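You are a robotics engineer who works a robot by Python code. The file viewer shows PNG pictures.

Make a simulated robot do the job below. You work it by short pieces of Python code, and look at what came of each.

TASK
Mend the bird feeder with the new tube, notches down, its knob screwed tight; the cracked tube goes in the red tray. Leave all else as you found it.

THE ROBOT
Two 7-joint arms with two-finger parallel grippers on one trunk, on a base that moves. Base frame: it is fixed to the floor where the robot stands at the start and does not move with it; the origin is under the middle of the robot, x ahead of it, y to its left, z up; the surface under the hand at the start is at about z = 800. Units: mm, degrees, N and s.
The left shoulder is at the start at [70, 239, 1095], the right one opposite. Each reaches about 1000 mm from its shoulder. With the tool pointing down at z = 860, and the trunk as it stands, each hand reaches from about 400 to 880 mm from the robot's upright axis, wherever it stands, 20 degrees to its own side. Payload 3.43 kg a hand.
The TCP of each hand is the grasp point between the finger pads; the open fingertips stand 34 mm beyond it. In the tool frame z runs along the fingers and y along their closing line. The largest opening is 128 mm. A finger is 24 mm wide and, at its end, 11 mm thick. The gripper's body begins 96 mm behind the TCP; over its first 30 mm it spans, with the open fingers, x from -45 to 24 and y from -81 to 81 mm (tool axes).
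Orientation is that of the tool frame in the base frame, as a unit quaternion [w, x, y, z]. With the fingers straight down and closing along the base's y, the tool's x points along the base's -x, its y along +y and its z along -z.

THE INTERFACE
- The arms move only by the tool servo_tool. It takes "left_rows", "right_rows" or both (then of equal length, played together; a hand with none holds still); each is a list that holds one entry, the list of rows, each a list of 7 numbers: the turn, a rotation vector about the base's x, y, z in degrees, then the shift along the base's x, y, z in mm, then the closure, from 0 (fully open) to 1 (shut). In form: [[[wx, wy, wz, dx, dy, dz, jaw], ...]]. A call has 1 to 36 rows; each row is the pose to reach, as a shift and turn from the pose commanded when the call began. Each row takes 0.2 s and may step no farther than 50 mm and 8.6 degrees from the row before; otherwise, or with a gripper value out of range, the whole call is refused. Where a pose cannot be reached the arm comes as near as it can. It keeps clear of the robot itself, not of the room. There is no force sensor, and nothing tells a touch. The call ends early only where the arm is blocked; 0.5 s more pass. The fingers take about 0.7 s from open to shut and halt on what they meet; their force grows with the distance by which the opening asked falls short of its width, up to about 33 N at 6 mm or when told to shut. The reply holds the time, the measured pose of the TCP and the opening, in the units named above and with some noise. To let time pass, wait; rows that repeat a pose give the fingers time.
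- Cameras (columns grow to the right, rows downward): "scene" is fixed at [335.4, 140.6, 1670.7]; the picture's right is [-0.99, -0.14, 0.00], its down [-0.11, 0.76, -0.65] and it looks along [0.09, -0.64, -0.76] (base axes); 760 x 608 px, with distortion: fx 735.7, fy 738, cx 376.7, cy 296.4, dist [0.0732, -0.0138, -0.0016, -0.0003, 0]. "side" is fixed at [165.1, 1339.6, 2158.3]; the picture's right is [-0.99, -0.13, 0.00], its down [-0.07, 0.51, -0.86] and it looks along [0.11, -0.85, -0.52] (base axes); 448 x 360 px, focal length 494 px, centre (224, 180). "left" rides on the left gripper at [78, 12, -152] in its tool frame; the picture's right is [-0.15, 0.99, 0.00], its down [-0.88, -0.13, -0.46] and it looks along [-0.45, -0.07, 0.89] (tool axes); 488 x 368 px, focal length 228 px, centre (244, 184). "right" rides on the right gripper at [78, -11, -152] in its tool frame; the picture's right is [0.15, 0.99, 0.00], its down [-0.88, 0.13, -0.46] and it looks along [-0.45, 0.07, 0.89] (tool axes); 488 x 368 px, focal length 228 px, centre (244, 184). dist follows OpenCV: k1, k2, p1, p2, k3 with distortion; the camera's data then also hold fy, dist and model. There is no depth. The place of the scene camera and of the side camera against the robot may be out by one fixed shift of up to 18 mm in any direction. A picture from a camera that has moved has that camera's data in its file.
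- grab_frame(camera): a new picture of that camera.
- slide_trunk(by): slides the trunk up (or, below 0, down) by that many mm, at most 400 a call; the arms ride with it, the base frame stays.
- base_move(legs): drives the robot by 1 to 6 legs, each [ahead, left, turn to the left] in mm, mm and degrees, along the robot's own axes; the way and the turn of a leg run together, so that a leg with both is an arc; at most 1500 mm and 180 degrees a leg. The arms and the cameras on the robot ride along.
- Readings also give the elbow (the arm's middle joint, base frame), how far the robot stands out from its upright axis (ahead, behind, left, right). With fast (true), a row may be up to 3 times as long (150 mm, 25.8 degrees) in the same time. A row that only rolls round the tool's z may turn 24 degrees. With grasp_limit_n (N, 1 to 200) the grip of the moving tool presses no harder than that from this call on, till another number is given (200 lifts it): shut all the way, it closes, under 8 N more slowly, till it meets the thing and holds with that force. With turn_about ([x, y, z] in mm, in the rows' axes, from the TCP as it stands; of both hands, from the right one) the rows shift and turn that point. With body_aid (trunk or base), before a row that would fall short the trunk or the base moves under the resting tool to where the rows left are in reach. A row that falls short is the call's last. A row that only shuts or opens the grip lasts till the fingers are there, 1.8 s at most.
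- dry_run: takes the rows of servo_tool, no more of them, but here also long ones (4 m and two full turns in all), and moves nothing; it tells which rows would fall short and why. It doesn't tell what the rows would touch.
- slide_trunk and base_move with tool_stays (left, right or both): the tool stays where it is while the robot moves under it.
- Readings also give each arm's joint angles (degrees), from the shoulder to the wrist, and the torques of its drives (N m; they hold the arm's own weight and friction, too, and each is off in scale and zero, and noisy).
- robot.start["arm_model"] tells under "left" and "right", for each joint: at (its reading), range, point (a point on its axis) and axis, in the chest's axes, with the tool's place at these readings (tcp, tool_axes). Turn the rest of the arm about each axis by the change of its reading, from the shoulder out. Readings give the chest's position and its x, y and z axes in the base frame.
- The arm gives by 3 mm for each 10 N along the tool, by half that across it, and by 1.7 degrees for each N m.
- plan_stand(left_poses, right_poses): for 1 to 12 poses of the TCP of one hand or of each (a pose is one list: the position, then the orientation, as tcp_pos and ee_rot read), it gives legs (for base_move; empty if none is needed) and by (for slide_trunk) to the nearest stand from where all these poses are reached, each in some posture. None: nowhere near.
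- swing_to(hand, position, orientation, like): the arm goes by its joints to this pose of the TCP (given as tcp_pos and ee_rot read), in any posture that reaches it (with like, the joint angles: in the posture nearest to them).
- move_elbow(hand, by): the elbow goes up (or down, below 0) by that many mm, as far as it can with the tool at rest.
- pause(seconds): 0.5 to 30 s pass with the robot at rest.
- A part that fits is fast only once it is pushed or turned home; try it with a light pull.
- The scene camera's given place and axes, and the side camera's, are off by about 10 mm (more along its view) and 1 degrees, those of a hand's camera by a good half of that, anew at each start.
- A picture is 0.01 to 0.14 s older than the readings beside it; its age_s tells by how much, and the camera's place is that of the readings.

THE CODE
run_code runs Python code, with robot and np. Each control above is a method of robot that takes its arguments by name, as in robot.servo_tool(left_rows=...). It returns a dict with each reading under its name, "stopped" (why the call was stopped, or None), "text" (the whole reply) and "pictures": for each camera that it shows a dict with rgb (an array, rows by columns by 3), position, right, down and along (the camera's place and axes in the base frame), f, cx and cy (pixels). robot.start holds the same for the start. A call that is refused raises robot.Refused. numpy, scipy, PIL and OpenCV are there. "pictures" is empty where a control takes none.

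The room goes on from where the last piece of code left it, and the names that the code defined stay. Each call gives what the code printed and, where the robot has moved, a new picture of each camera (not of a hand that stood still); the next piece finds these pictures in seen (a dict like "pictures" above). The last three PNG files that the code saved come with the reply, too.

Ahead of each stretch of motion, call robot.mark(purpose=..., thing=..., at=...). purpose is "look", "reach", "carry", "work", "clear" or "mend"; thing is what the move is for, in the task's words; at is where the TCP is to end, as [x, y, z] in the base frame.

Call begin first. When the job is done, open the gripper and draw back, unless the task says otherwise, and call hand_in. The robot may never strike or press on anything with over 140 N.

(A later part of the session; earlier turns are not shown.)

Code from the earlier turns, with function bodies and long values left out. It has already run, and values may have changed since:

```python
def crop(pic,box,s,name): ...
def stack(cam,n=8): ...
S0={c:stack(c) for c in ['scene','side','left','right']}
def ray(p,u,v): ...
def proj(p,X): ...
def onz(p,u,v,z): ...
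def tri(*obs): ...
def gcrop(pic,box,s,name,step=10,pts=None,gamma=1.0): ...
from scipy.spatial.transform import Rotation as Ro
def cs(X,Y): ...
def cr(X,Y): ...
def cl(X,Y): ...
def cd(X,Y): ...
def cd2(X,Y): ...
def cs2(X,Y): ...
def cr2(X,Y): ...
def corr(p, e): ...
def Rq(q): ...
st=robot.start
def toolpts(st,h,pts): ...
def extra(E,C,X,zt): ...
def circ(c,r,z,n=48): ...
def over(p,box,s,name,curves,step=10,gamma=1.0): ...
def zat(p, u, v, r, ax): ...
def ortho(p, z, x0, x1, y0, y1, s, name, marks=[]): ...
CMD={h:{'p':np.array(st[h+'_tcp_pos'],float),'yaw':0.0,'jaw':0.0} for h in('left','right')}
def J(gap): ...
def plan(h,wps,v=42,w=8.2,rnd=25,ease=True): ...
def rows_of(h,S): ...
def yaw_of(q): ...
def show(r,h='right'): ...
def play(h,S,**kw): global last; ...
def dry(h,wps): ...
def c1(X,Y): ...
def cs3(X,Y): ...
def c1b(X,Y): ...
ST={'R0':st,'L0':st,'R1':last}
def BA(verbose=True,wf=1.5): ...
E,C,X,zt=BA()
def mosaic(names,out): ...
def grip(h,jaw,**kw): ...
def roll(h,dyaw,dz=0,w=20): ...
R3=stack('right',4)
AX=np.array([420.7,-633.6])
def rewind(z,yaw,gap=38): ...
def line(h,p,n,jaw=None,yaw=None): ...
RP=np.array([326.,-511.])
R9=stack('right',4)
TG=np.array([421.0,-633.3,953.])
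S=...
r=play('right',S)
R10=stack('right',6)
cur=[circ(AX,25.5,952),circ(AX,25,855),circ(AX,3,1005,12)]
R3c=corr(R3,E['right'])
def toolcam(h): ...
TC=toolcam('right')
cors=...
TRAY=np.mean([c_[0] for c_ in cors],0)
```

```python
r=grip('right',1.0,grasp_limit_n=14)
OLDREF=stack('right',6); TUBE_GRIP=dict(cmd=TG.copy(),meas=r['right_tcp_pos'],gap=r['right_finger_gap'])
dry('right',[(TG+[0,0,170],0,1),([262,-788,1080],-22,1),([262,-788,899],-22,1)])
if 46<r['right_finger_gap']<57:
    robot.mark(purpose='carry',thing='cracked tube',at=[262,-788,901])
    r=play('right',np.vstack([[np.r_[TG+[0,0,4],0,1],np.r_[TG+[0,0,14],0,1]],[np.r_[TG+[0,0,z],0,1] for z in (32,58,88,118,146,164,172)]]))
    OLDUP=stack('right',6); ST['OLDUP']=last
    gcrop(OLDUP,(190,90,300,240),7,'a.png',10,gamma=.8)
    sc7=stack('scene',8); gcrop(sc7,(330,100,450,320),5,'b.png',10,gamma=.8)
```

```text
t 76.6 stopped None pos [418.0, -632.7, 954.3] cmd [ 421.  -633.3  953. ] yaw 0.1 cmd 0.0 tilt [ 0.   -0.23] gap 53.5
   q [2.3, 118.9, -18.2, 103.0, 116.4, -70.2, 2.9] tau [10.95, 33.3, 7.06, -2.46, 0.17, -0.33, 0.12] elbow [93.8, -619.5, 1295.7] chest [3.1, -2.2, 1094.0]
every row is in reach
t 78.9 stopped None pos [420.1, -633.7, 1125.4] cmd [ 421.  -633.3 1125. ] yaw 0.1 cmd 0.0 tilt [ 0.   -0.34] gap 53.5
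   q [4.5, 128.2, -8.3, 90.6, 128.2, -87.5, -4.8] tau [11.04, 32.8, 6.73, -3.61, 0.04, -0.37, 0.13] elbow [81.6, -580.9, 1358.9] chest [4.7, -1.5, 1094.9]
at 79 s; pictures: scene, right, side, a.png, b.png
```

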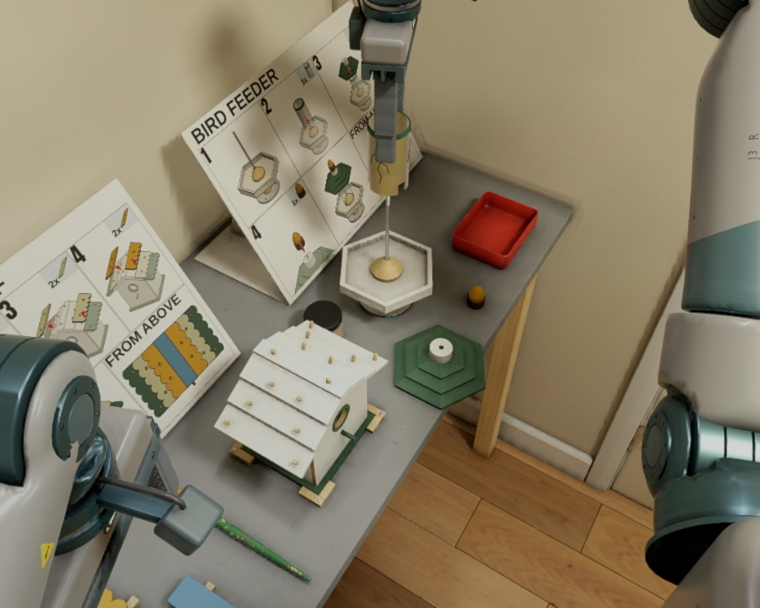

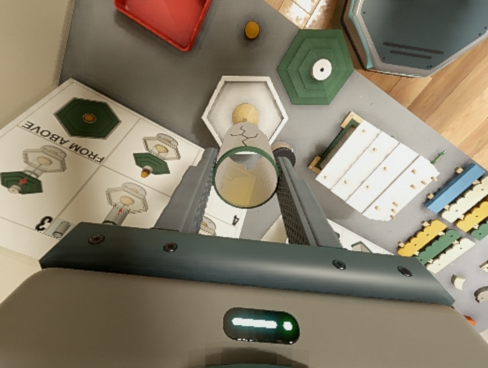

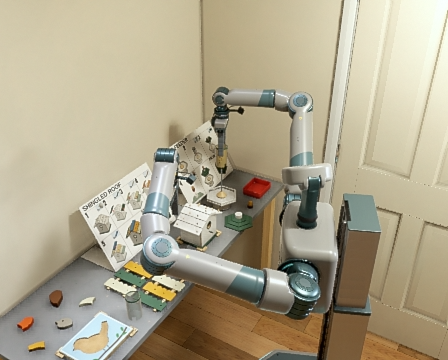

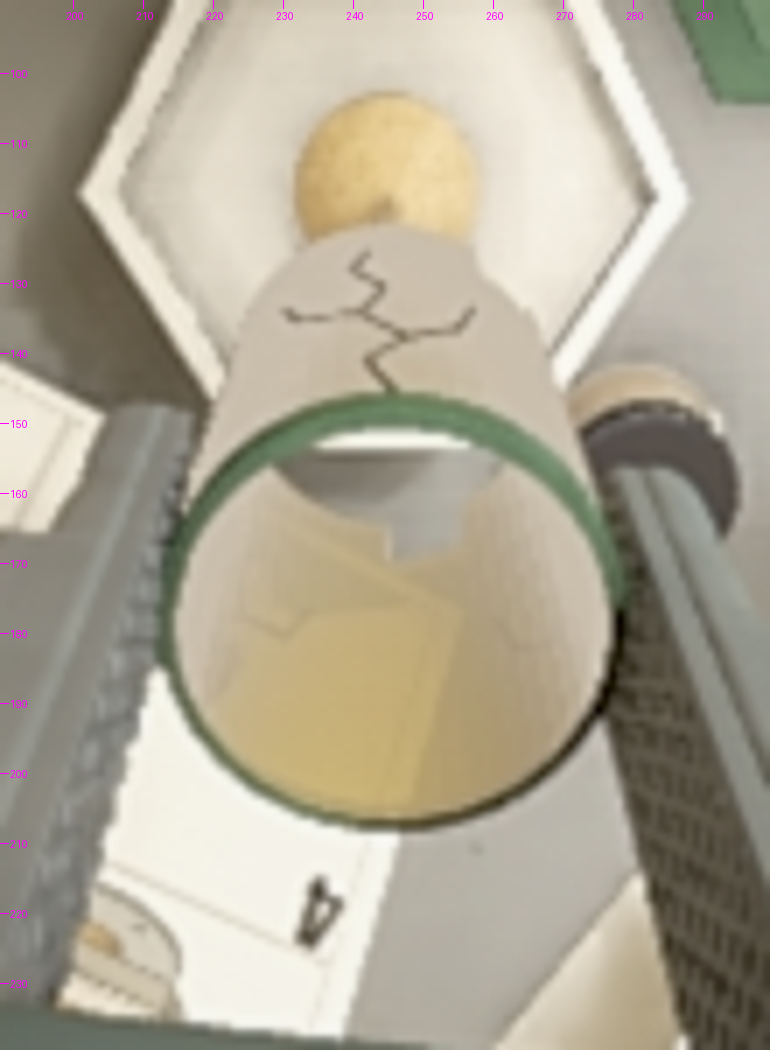

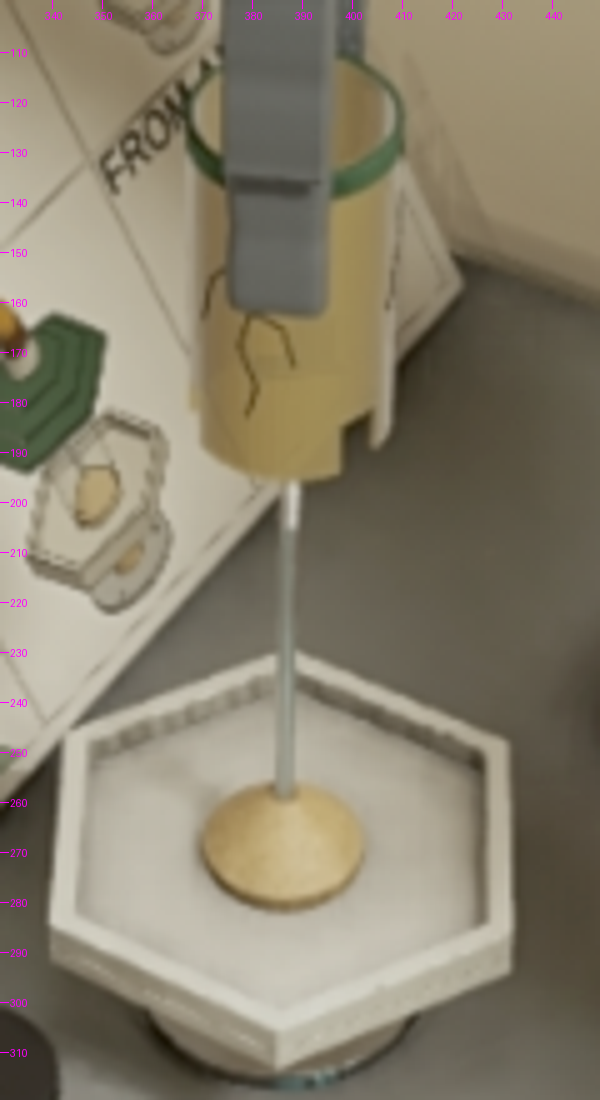

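```python
TP=np.array([262.,-788.])
S=plan('right',[([385,-668,1128],-4,1),([285,-766,1075],-18,1),([*TP,990],-22,1),([*TP,912],-22,1)],v=38,rnd=20)
r=play('right',S)
for z,n in [(901,3),(897,2)]:
    r=play('right',line('right',[*TP,z],n))
    if r['right_tcp_pos'][2]-z>2.0: break
R11=stack('right',4); gcrop(R11,(150,70,340,240),6,'a.png',10,gamma=.8)
gcrop(stack('scene',6),(430,130,580,290),6,'b.png',10,gamma=.8)
```

```text
t 81.7 stopped None pos [261.0, -787.8, 911.4] cmd [ 262. -788.  912.] yaw -21.8 cmd -22.0 tilt [0.47 0.03] gap 53.5
   q [33.7, 119.4, -59.7, 92.7, 114.6, -68.8, -2.4] tau [3.87, 35.08, 6.92, -1.89, -0.05, -0.19, 0.14] elbow [-17.6, -625.3, 1259.5] chest [2.9, -4.5, 1094.6]
t 82.7 stopped None pos [261.8, -788.3, 900.9] cmd [ 262. -788.  901.] yaw -21.8 cmd -22.0 tilt [0.47 0.03] gap 53.5
   q [33.7, 118.8, -60.5, 92.8, 114.1, -67.7, -2.1] tau [3.08, 33.76, 7.31, -1.9, 0.03, -0.25, 0.16] elbow [-16.9, -628.9, 1257.4] chest [2.9, -4.5, 1094.5]
t 83.3 stopped None pos [261.4, -788.4, 900.5] cmd [ 262. -788.  897.] yaw -21.8 cmd -22.0 tilt [0.13 0.09] gap 53.5
   q [33.9, 118.8, -60.7, 92.7, 114.2, -67.5, -2.3] tau [2.41, 29.73, 5.1, -1.76, 0.11, -0.22, 0.07] elbow [-17.1, -630.5, 1255.5] chest [3.8, -1.8, 1094.1]
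at 83 s; pictures: scene, right, side, a.png, b.png
```

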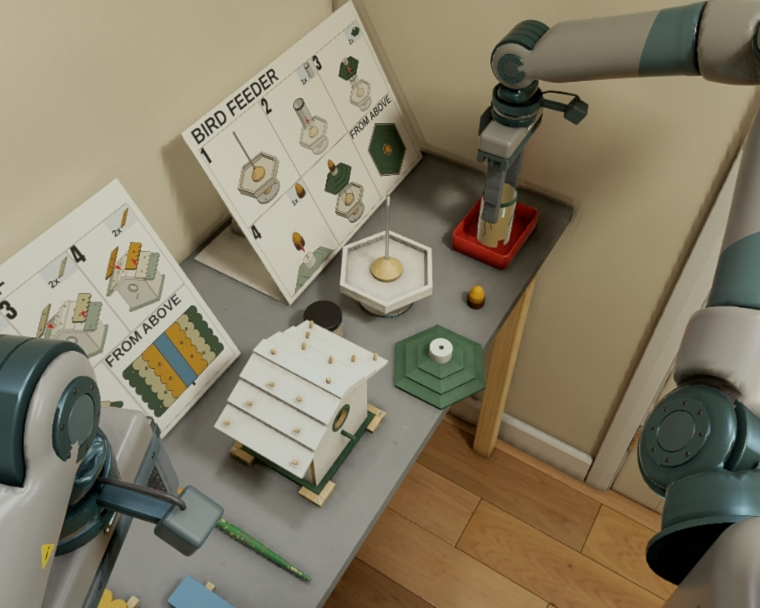

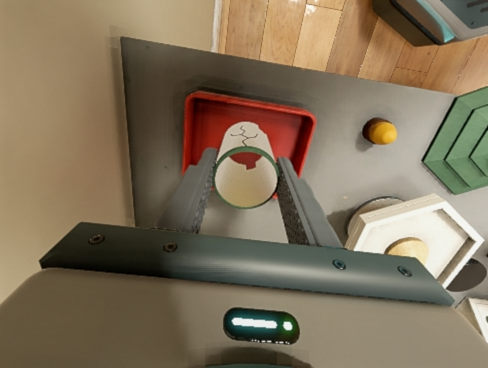

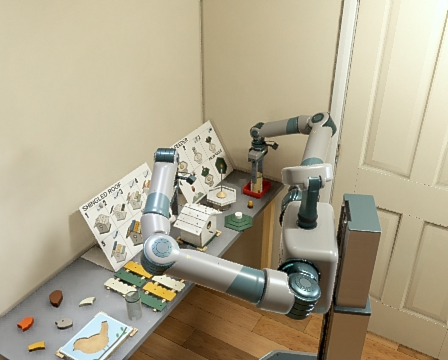

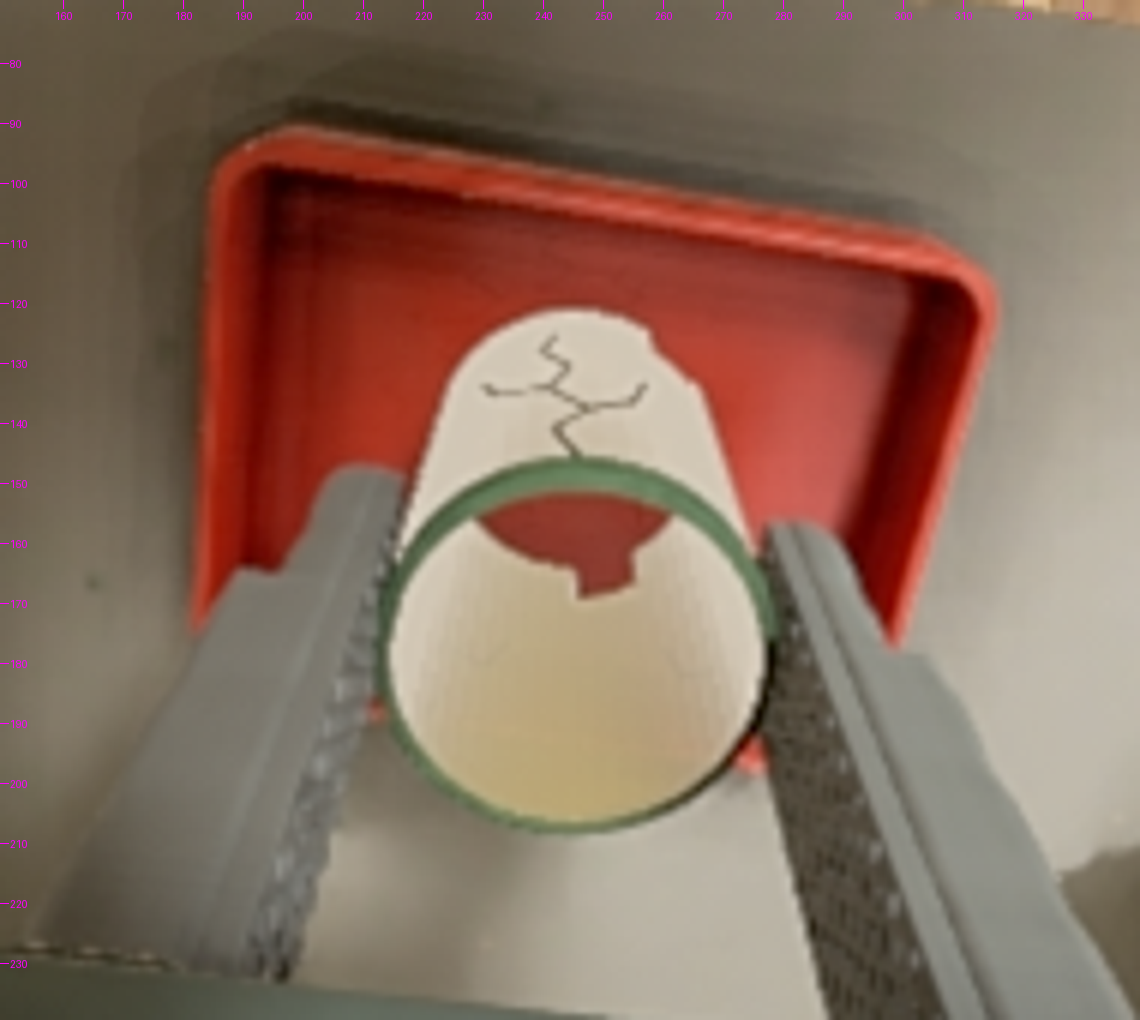

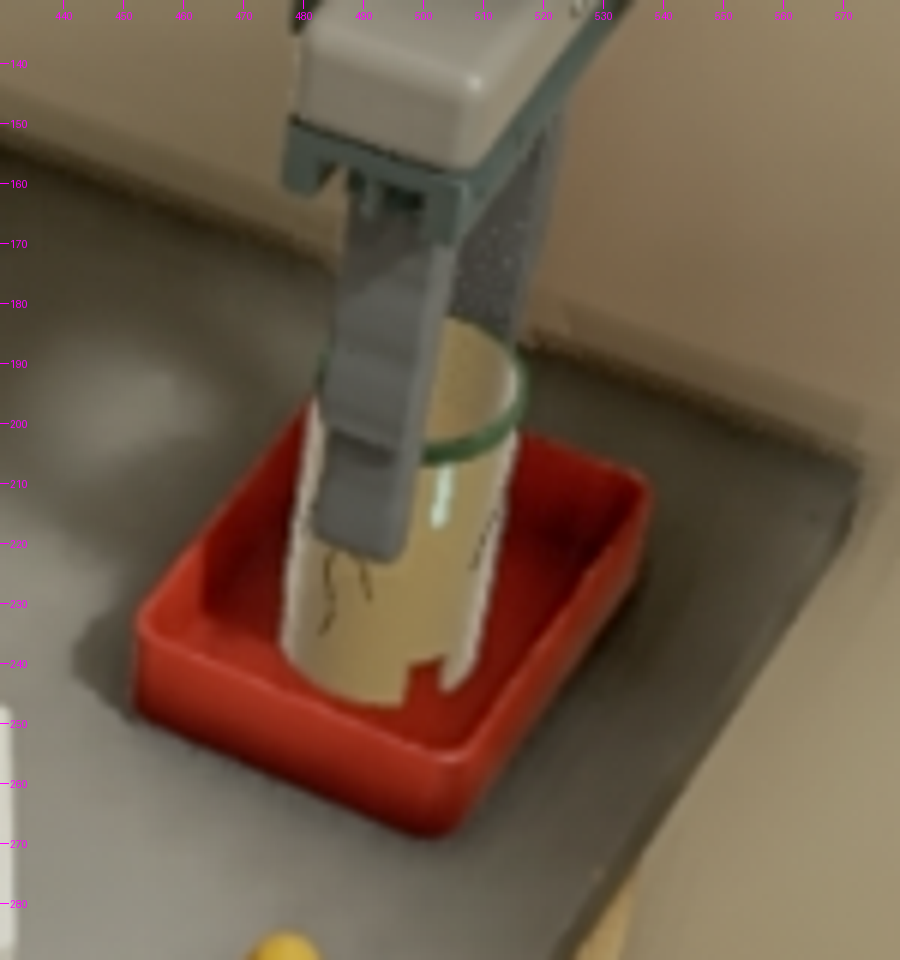

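```python
NT=np.array([634.,107.])
wr=[([*TP,965],-22,J(76)),([300,-690,1050],-18,J(80)),([470,-280,1065],-5,J(84)),([610,50,1030],0,J(86)),([*NT,985],0,J(86))]
wl=[([500,130,1140],0,0),([440,400,1140],0,0)]
dry('right',wr+[([*NT,898],0,J(80))])
dry('left',wl)
Sr=plan('right',wr,v=44,rnd=30); Sl=plan('left',wl,v=32,rnd=30)
print(len(Sr),len(Sl))
Sl=np.vstack([Sl,np.repeat(Sl[-1:],len(Sr)-len(Sl),0)])
print(robot.dry_run(right_rows=[rows_of('right',Sr)],left_rows=[rows_of('left',Sl)])['text'])
print(np.linalg.norm(Sr[:,:3]-Sl[:,:3],axis=1).round())
```

```text
right hand would fall short: row 4, 5, 6 (row 4: the arm would meet the other arm; short by 232.0 mm and 3.0 degrees; another posture of the arm reaches the last pose; with body_aid the robot looks for a place from which the rows are in reach)
every row is in reach
27 16
right hand would fall short: row 20, 21, 22, 23, 24, 25, 26, 27 (row 20: joint 1, 2 at its end (1 is at the shoulder); short by 15.0 mm and 0.0 degrees; the last pose is in reach with the trunk moved by 100.0 mm; with body_aid the robot looks for a place from which the rows are in reach)
[833. 844. 850. 842. 834. 824. 811. 798. 785. 773. 761. 750. 740. 730.
 712. 682. 644. 607. 571. 536. 502. 469. 439. 411. 394. 387. 384.]
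at 83 s; pictures: scene, side
```

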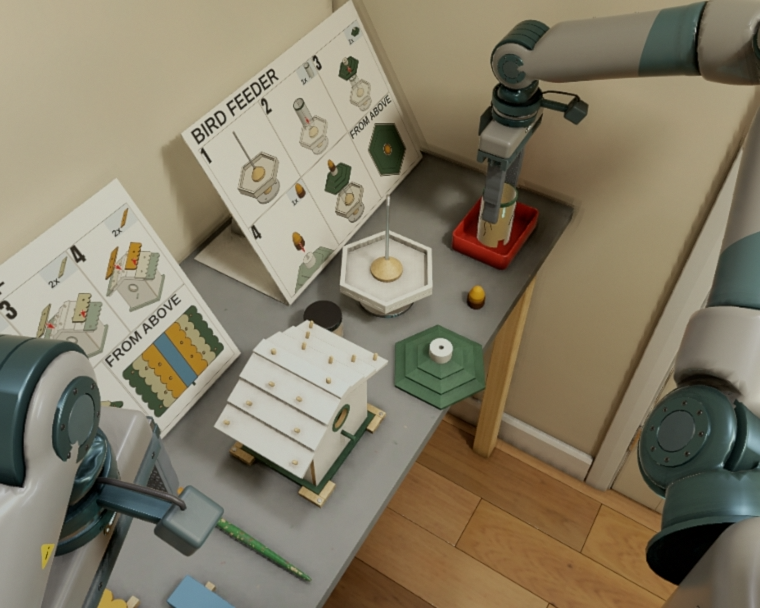

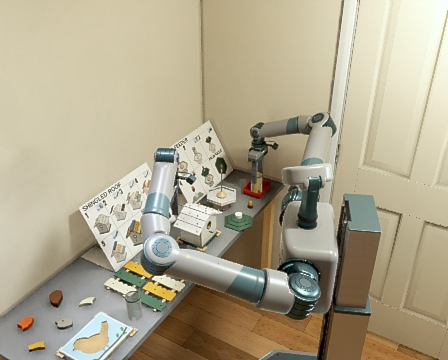

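```python
def dry2(wr,wl):
    Sr=np.array([np.r_[p,y,j] for p,y,j in wr]); Sl=np.array([np.r_[p,y,j] for p,y,j in wl]); 
    Sl=np.vstack([Sl,np.repeat(Sl[-1:],len(Sr)-len(Sl),0)])
    return robot.dry_run(right_rows=[rows_of('right',Sr)],left_rows=[rows_of('left',Sl)])['text']
full=[([*TP,965],-22),([300,-690,1050],-18),([470,-280,1065],-5),([610,50,1030],0),([*NT,985],0),([*NT,898],0),([*NT,1000],0),([560,-100,1110],0),([470,-450,1125],0),([421,-633,1125],0),([421,-633,953],0),([421,-633,1060],0),([326,-511,1000],0),([326,-511,864],0)]
for dz in (60,100,150,200):
    print(dz,dry2([(np.array(p)-[0,0,dz],y,.4) for p,y in full],wl))
for a in (30,40):
    Rz=Ro.from_euler('z',-a,degrees=True)
    t=Rz.apply([*NT,0])
    print(a,t.round(),dry2([([*TP,965],-22,.4),([300,-690,1050],-18,.4),([t[0]-30,t[1]-100,1060],-20,.4),([t[0],t[1],985],-20,.4),([t[0],t[1],898],-20,.4),([t[0],t[1],1125],-20,.4),([421,-633,1125],0,.4)],[(CMD['left']['p'],0,0)]))
print(robot.plan_stand(left_poses=[[421,-633,1125,0,0,1,0],[421,-633,953,0,0,1,0]])['text'])
print(robot.plan_stand(right_poses=[[*NT,898,0,0,1,0],[*NT,1050,0,0,1,0],[421,-633,1125,0,0,1,0],[421,-633,953,0,0,1,0]])['text'])
```

```text
60 right hand would fall short: row 4, 5, 6, 7, 8 (row 4: joint 1, 2 at its end (1 is at the shoulder); short by 197.0 mm and 2.0 degrees; another posture of the arm reaches the last pose; with body_aid the robot looks for a place from which the rows are in reach)
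100 every row is in reach
150 every row is in reach
200 every row is in reach
30 [ 603. -224.    0.] every row is in reach
40 [ 554. -326.    0.] every row is in reach
legs: [[75.0, -375.0, 0.0]]
by: 100.0
legs: [[0.0, 0.0, 15.0]]
by: 0.0
at 83 s; pictures: scene, side
```

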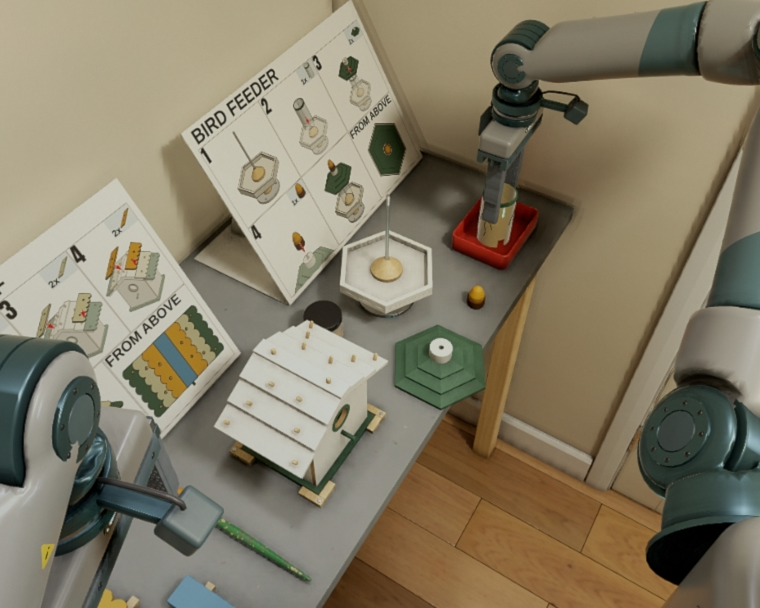

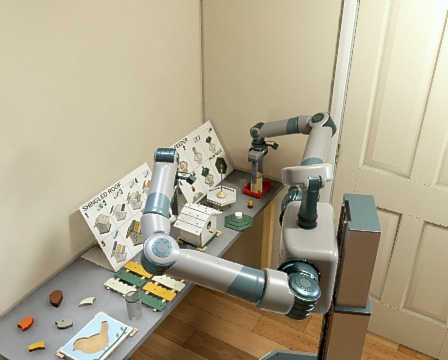

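```python
robot.mark(purpose='clear',thing='cracked tube',at=[*TP,1120])
r=play('right',np.array([np.r_[TP,899.5,-22,J(64)],np.r_[TP,902,-22,J(78)]]))
r=robot.slide_trunk(by=220); last=r
for h in CMD: CMD[h]['p']=CMD[h]['p']+[0,0,220]
show(r,'right'); show(r,'left'); print(r['text'])
wr=[([330,-610,1110],-16,J(80)),([490,-280,1075],-5,J(84)),([612,55,1030],0,J(86)),([*NT,985],0,J(86))]
wl=[([500,130,1320],0,0),([440,400,1230],0,0)]
Sr=plan('right',wr,v=44,rnd=30); Sl=plan('left',wl,v=32,rnd=30)
Sl=np.vstack([Sl,np.repeat(Sl[-1:],len(Sr)-len(Sl),0)])
print(robot.dry_run(right_rows=[rows_of('right',Sr)],left_rows=[rows_of('left',Sl)])['text'])
print(dry2([(p,y,.4) for p,y,_ in wr]+[(p,y,.4) for p,y in full[5:]],wl))
```

```text
t 84.1 stopped None pos [260.5, -788.2, 902.4] cmd [ 262. -788.  902.] yaw -21.8 cmd -22.0 tilt [ 0.11 -0.02] gap 77.8
   q [34.0, 118.9, -60.7, 92.6, 114.4, -67.8, -2.5] tau [2.3, 33.57, 7.07, -1.81, -0.08, -0.28, 0.16] elbow [-18.4, -627.3, 1254.1] chest [3.9, -2.2, 1093.9]
t 87.4 stopped None pos [262.1, -789.0, 1120.9] cmd [ 262. -788. 1122.] yaw -21.8 cmd -22.0 tilt [ 0.11 -0.02] gap 77.8
   q [33.5, 119.1, -60.4, 92.7, 114.7, -67.7, -2.5] tau [2.55, 33.35, 7.54, -2.87, 0.06, -0.19, 0.06] elbow [-17.5, -626.6, 1476.3] chest [2.9, -2.9, 1313.1]
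t 87.4 stopped None pos [521.7, -41.3, 1358.9] cmd [ 521.3  -40.  1359.6] yaw 0.0 cmd 0.0 tilt [ 0.11 -0.23] gap 128.2
   q [106.6, 7.3, -67.0, 88.3, -72.6, 114.5, -91.7] tau [32.55, 1.19, 7.38, -0.48, 0.08, 0.03, -0.13] elbow [476.4, 261.0, 1449.5] chest [2.9, -2.9, 1313.1]
t: 87.4
left_tcp_pos: [521.7, -41.3, 1358.9]
left_ee_rot: [-0.001, 0.0, 1.0, 0.002]
left_finger_gap: 128.2
left_joint angles: [106.6, 7.3, -67.0, 88.3, -72.6, 114.5, -91.7]
left_joint torques: [32.55, 1.19, 7.38, -0.48, 0.08, 0.03, -0.13]
left_elbow: [476.4, 261.0, 1449.5]
right_tcp_pos: [262.1, -789.0, 1120.9]
right_ee_rot: [-0.001, 0.189, 0.982, 0.0]
right_finger_gap: 77.8
right_joint angles: [33.5, 119.1, -60.4, 92.7, 114.7, -67.7, -2.5]
right_joint torques: [2.55, 33.35, 7.54, -2.87, 0.06, -0.19, 0.06]
right_elbow: [-17.5, -626.6, 1476.3]
trunk travel left (down, up): [-795.0, 145.0]
robot x, y, heading: [1.9, -1.3, 0.3]
stands out: [581.0, 299.0, 334.0, 858.0]
chest position: [2.9, -2.9, 1313.1]
chest axes: [[1.0, 0.0, -0.0027], [0.0, 1.0, 0.0027], [0.0027, -0.0027, 1.0]]
right hand would fall short: row 17, 18, 19, 20, 21, 22, 23, 24, 25 (row 17: joint 1, 2 at its end (1 is at the shoulder); short by 10.0 mm and 0.0 degrees; another posture of the arm reaches the last pose; with body_aid the robot looks for a place from which the rows are in reach)
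every row is in reach
at 87 s; pictures: scene, right, left, side
```

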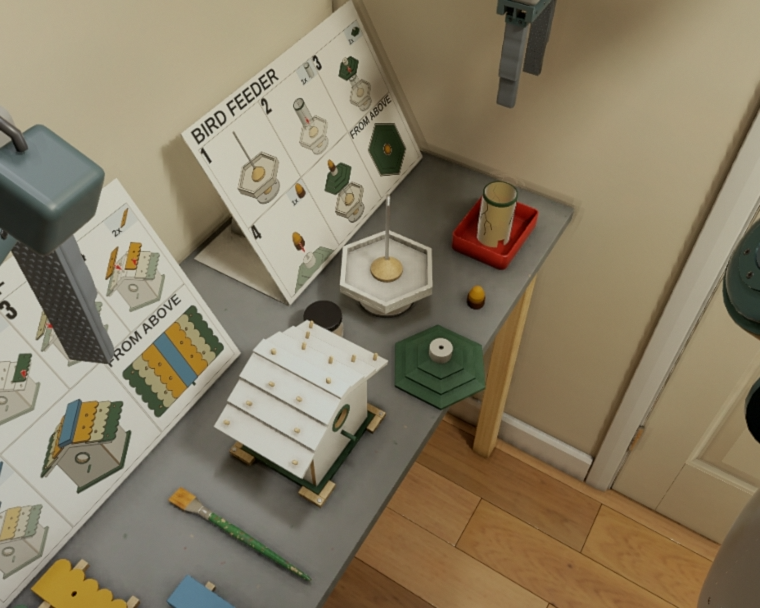

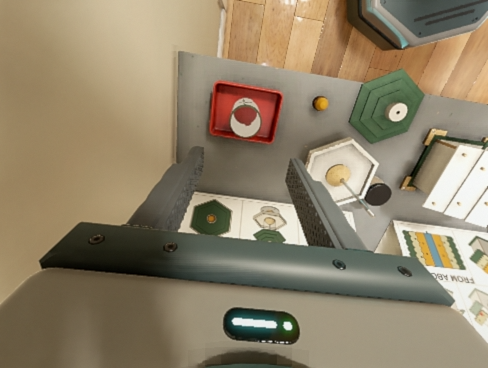

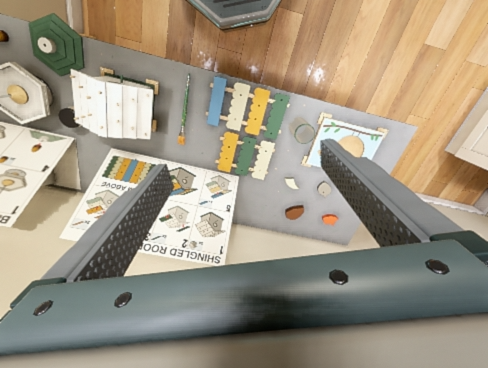

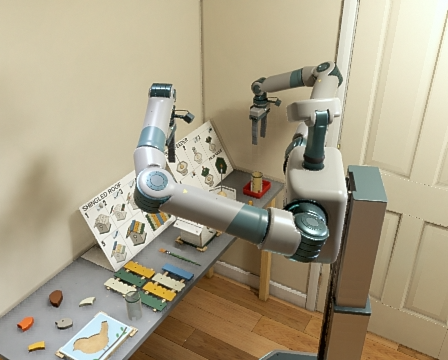

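```python
L1=stack('left',6)
gcrop(L1,(280,105,330,155),18,'a.png',5)
def padto(S,n): return np.vstack([S,np.repeat(S[-1:],n-len(S),0)]) if len(S)<n else S
def both_dry(Sr,Sl):
    Sl=padto(Sl,len(Sr)); return robot.dry_run(right_rows=[rows_of('right',Sr)],left_rows=[rows_of('left',Sl)])['text'][:170]
for name,wr,v in [
 ('a',[([330,-610,1110],-16,J(80)),([490,-280,1075],-5,J(84)),([612,55,1030],0,J(86)),([*NT,985],0,J(86))],31),
 ('b',[([330,-640,1070],-10,J(80)),([420,-440,1040],10,J(84)),([590,10,1020],20,J(86)),([*NT,985],20,J(86))],44),
 ('c',[([330,-640,1070],-10,J(80)),([420,-440,1040],10,J(84)),([590,10,1020],20,J(86)),([*NT,985],20,J(86))],32),
 ('d',[([280,-640,1060],0,J(80)),([360,-400,1020],20,J(84)),([590,10,1010],30,J(86)),([*NT,985],30,J(86))],44),
 ('e',[([280,-640,1060],0,J(80)),([360,-400,1020],20,J(84)),([590,10,1010],30,J(86)),([*NT,985],30,J(86))],33),
 ('f',[([370,-680,1090],0,J(80)),([450,-450,1050],30,J(84)),([590,10,1010],40,J(86)),([*NT,985],40,J(86))],44),
 ('g',[([370,-680,1090],0,J(80)),([450,-450,1050],30,J(84)),([590,10,1010],40,J(86)),([*NT,985],40,J(86))],33)]:
    Sr=plan('right',wr,v=v,rnd=30); print(name,len(Sr),both_dry(Sr[:36],Sl))
```

```text
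a 34 right hand would fall short: row 24, 25, 26, 27, 28, 29, 30, 31, 32, 33, 34 (row 24: joint 1, 2 at its end (1 is at the shoulder); short by 33.0 mm and 1.0 degrees; anoth
b 25 every row is in reach
c 33 every row is in reach
d 25 every row is in reach
e 33 every row is in reach
f 25 every row is in reach
g 33 every row is in reach
at 87 s; pictures: scene, side, a.png
```

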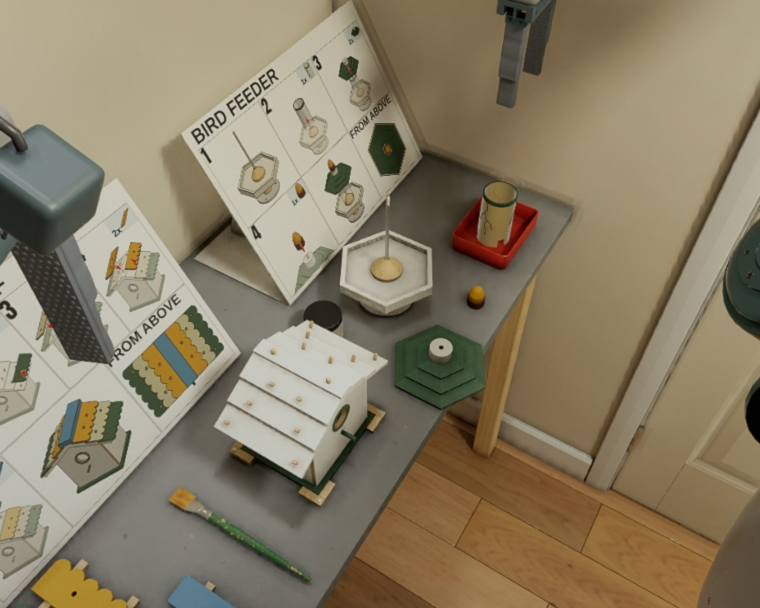

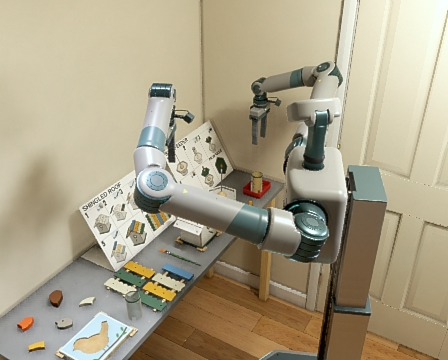

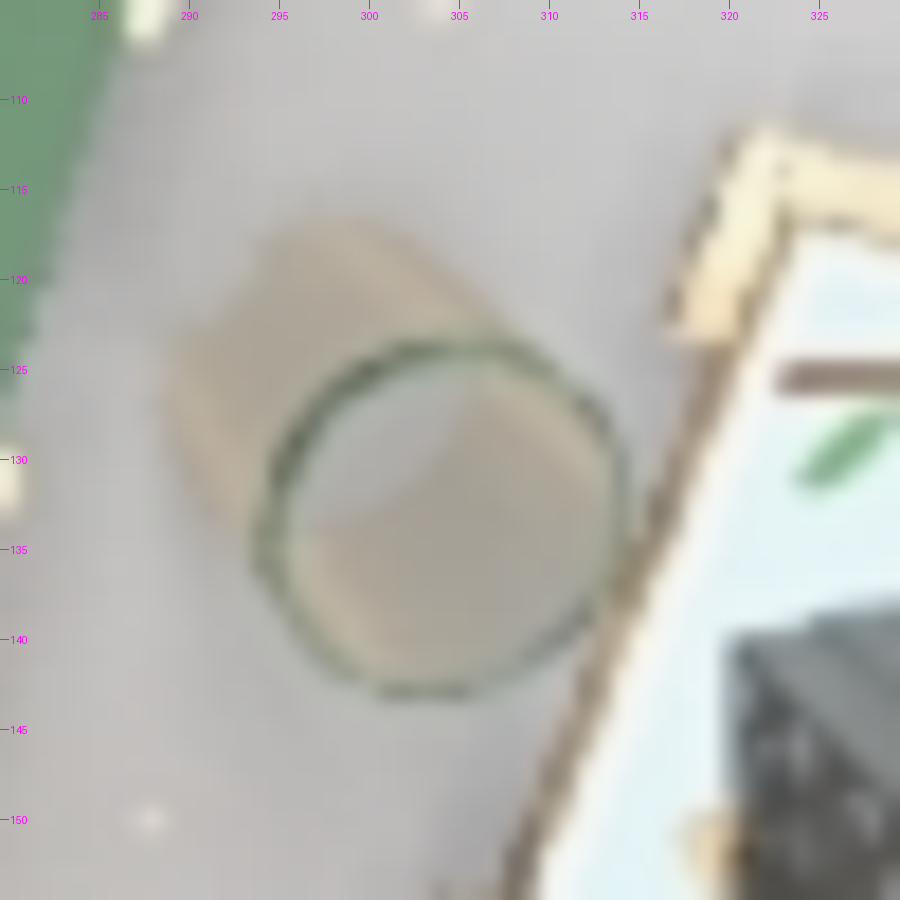

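```python
L1c=corr(L1,E['left'])
a=onz(L1c,304.6,133.9,897); b=onz(C['sd'],100+457/14,270+374/14,897); print(a,b)
NT=np.round((a[:2]*2+b[:2])/3,1); print(NT)
wr=[([330,-640,1072],-10,J(80)),([420,-440,1045],10,J(84)),([595,15,1020],20,J(86)),([*NT,975],20,J(86))]
Sr=plan('right',wr,v=40,rnd=30); t=both_dry(Sr,Sl); print(len(Sr),t)
if t.startswith('every'):
    robot.mark(purpose='reach',thing='new tube',at=[*NT,898])
    Sl2=padto(Sl,len(Sr))
    r=robot.servo_tool(right_rows=[rows_of('right',Sr)],left_rows=[rows_of('left',Sl2)]); last=r
    for h,S in(('right',Sr),('left',Sl2)): CMD[h]={'p':S[-1,:3].copy(),'yaw':float(S[-1,3]),'jaw':float(S[-1,4])}
    show(r,'right'); show(r,'left'); 
    if r['stopped']: print(r['text'])
    R12=stack('right',6); ST['R12']=last
    over(corr(R12,E['right']),(200,100,300,190),10,'a.png',[circ(NT,26,897),circ(NT,26,800)],5,gamma=1)
```

```text
[631.51865461 106.49987089 897.        ] [633.57897653 116.80698431 897.        ]
[632.2 109.9]
27 every row is in reach
t 94.1 stopped None pos [631.4, 113.5, 974.9] cmd [632.2 109.9 975. ] yaw 20.1 cmd 20.0 tilt [0.09 0.13] gap 85.7
   q [73.7, -1.7, -79.6, 70.3, 70.8, -94.4, 49.6] tau [30.87, -1.07, 6.63, 1.59, 0.06, -0.18, 0.17] elbow [480.7, -193.9, 1202.0] chest [6.0, 2.5, 1313.3]
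t 94.1 stopped None pos [439.0, 401.1, 1231.3] cmd [ 440.  400. 1230.] yaw 0.0 cmd 0.0 tilt [ 0.11 -0.11] gap 128.2
   q [107.3, 72.6, -82.8, 123.8, -72.1, 106.6, -125.8] tau [18.54, -7.24, 6.47, -0.54, 0.03, 0.04, -0.29] elbow [218.8, 638.9, 1365.1] chest [6.0, 2.5, 1313.3]
at 94 s; pictures: scene, right, left, side, a.png
```

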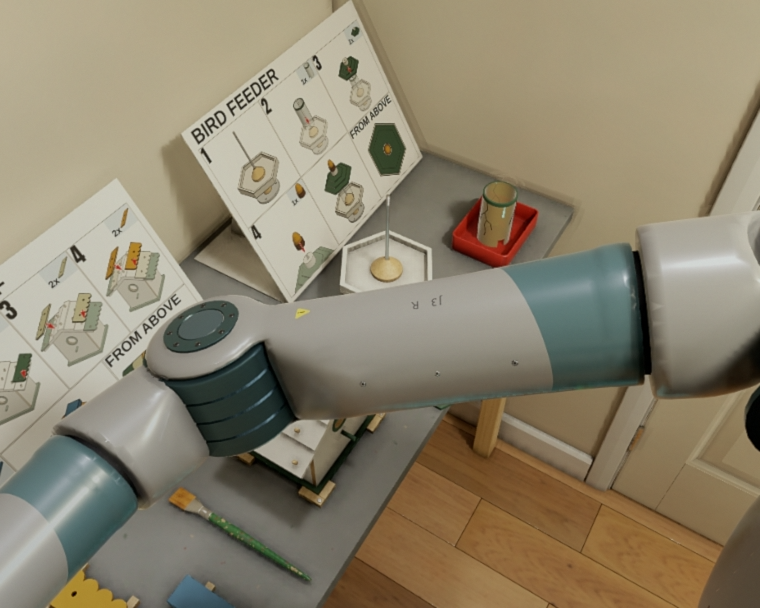

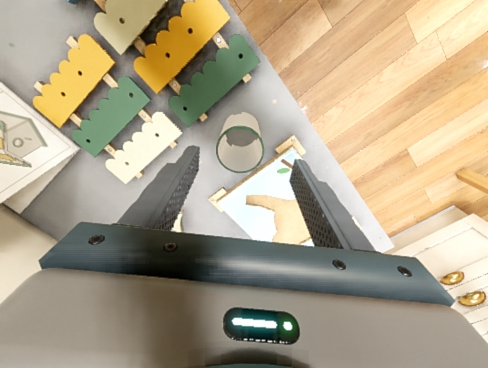

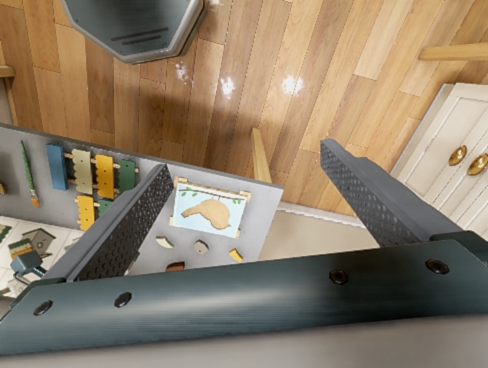

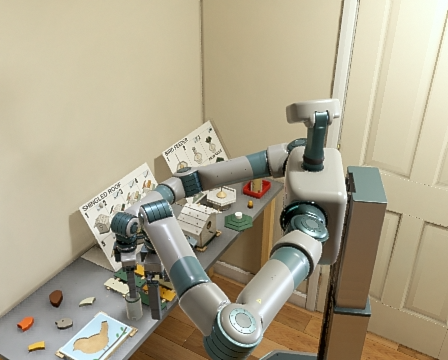

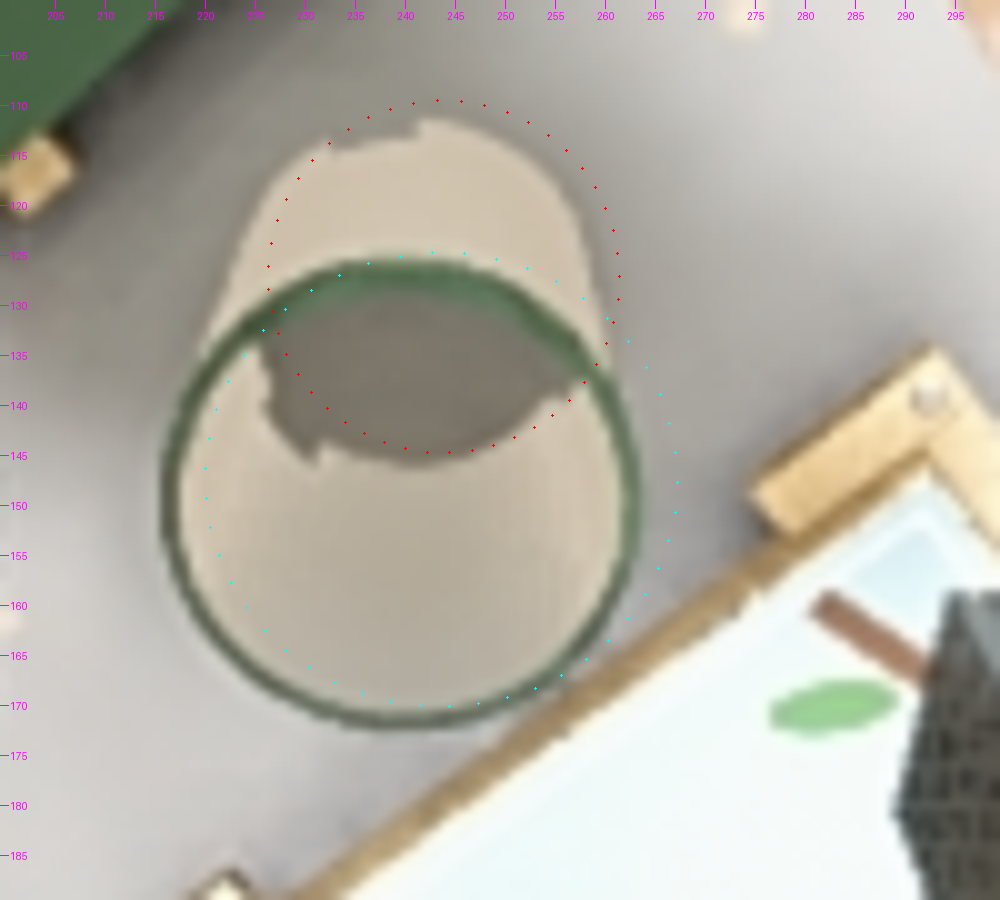

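```python
from scipy.ndimage import map_coordinates, gaussian_filter
from scipy.optimize import minimize
def green(p):
    a=p['rgb'].astype(float); return gaussian_filter((a[...,1]-a[...,0])/(a.sum(2)/3+40),.7)
def samp(im,uv): return map_coordinates(im,[uv[:,1]-.5,uv[:,0]-.5],order=1)
def ringfit(p,x0,y0,z0,r=26,fixz=False,mask=None):
    g=green(p); an=np.linspace(0,2*np.pi,120,endpoint=False)
    def sc_(v):
        z=z0 if fixz else v[2]
        # middle of the visible green band: top face, near side also shows the outer wall
        P=np.stack([v[0]+r*np.cos(an),v[1]+r*np.sin(an),z+2.0*np.clip(np.cos(an),0,1)+0*an],1)
        s=samp(g,proj(TC,P)); return -np.mean(np.clip(s,-.05,.12))
    best=min((minimize(sc_,[x0+a,y0+b,z0],method='Nelder-Mead',options=dict(initial_simplex=np.array([x0+a,y0+b,z0])+np.vstack([np.zeros(3),np.eye(3)]))) for a in(-1,1) for b in(-1,1)),key=lambda s:s.fun)
    if fixz: best.x[2]=z0
    return best.x.round(2),round(best.fun,3)
print('old open',ringfit(R10,0,-2.6,1),ringfit(R10,0,-2.6,1,fixz=True))
print('old grip',ringfit(OLDREF,0,-2.6,1),ringfit(OLDREF,0,-2.6,1,fixz=True))
g0=onz(TC,239.9,150.2,78); print(g0)
fN=ringfit(R12,g0[0],g0[1],78); fN2=ringfit(R12,g0[0],g0[1],78,fixz=True); print('new',fN,fN2)
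def tcirc(c,r,z): return circ(c,r,z)
fO=ringfit(OLDREF,0,-2.6,1,fixz=True)[0]
def tpic(p): q=dict(TC); q['rgb']=p['rgb']; return q
over(tpic(OLDREF),(200,110,290,220),9,'a.png',[circ(fO,25,1),circ(fO,27,1),circ(fO,26.5,98)],5)
over(tpic(R12),(200,100,290,190),10,'b.png',[circ(fN2[0],25,78),circ(fN2[0],27,78),circ(fN2[0],26.5,175)],5)
```

```text
old open (array([-1.07, -2.23,  2.97]), np.float64(-0.054)) (array([-0.05, -2.28,  1.  ]), np.float64(-0.053))
old grip (array([ 0.07, -1.67,  0.09]), np.float64(-0.044)) (array([-0.  , -1.77,  1.  ]), np.float64(-0.044))
[-1.33559231 -8.21160005 78.        ]
new (array([-4.01, -7.73, 82.11]), np.float64(-0.054)) (array([-2.81, -7.93, 78.  ]), np.float64(-0.051))
at 94 s; pictures: a.png, b.png
```

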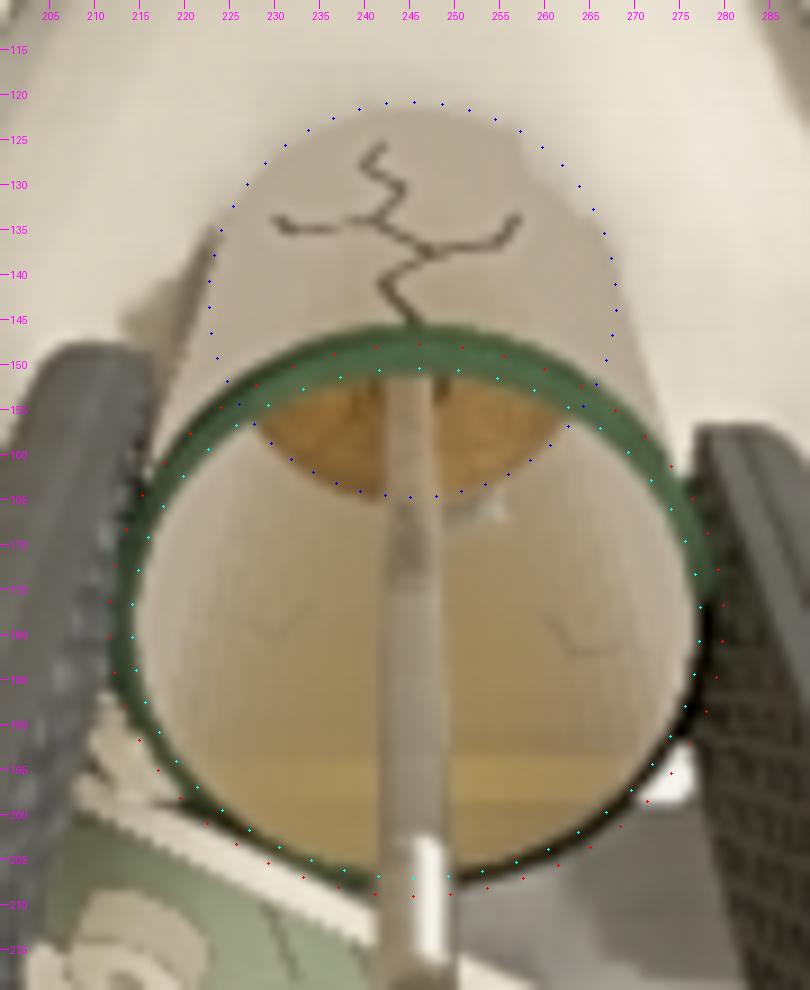

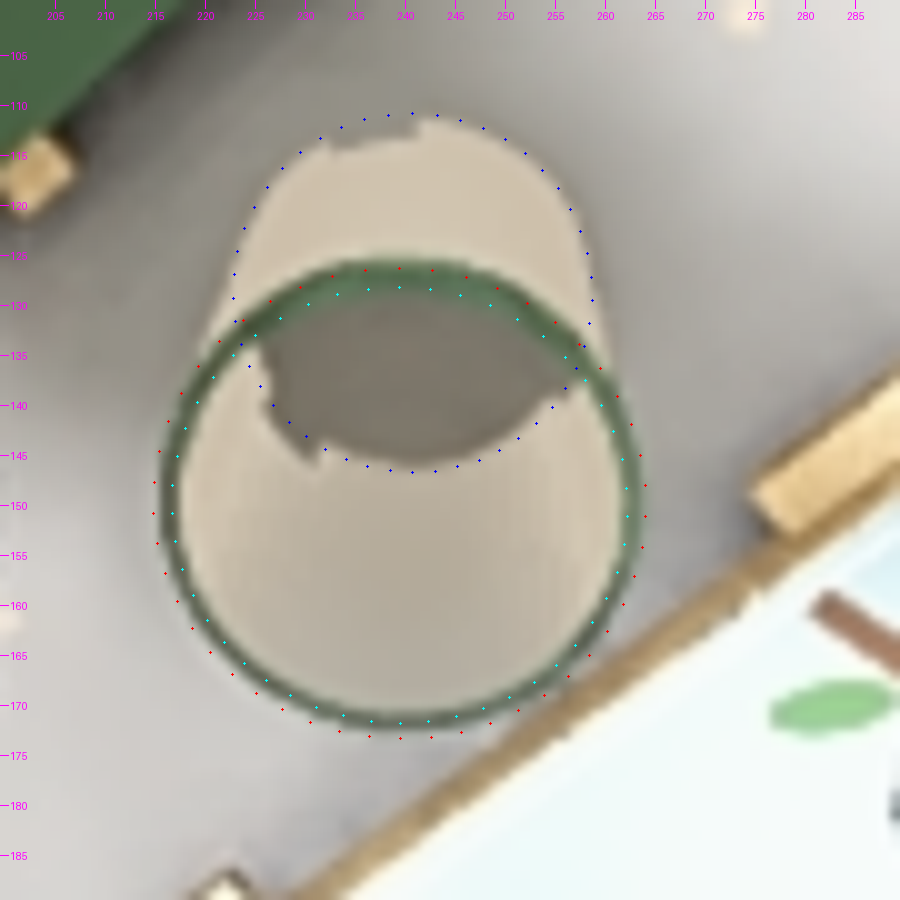

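```python
def tool2base(d,yaw): 
    a=np.radians(yaw); return d[0]*np.array([-np.cos(a),-np.sin(a)])+d[1]*np.array([-np.sin(a),np.cos(a)])
NT2=CMD['right']['p'][:2]+tool2base([-2.8,-6.0],20); print(NT2)
r=play('right',plan('right',[([*NT2,945],20,J(80)),([*NT2,898],20,J(70))],v=26,rnd=8))
R13=stack('right',6)
f=ringfit(R13,0,-2,1,fixz=True); print(f,ringfit(R13,0,-2,1))
over(tpic(R13),(200,110,290,220),9,'a.png',[circ(fO,25,1),circ(fO,27,1),circ(fO,26.5,98)],5)
```

```text
[636.8832602  105.21950068]
t 96.3 stopped None pos [634.7, 103.3, 897.1] cmd [636.9 105.2 898. ] yaw 20.1 cmd 20.0 tilt [-0.04  0.23] gap 69.4
   q [68.8, -1.8, -83.1, 65.4, 67.4, -87.8, 46.4] tau [30.84, -1.5, 5.86, 2.43, -0.07, -0.33, 0.14] elbow [470.3, -192.7, 1161.7] chest [5.1, 2.6, 1312.3]
(array([0.15, 1.25, 1.  ]), np.float64(-0.079)) (array([-1.29,  1.69,  3.99]), np.float64(-0.086))
at 96 s; pictures: scene, right, side, a.png
```

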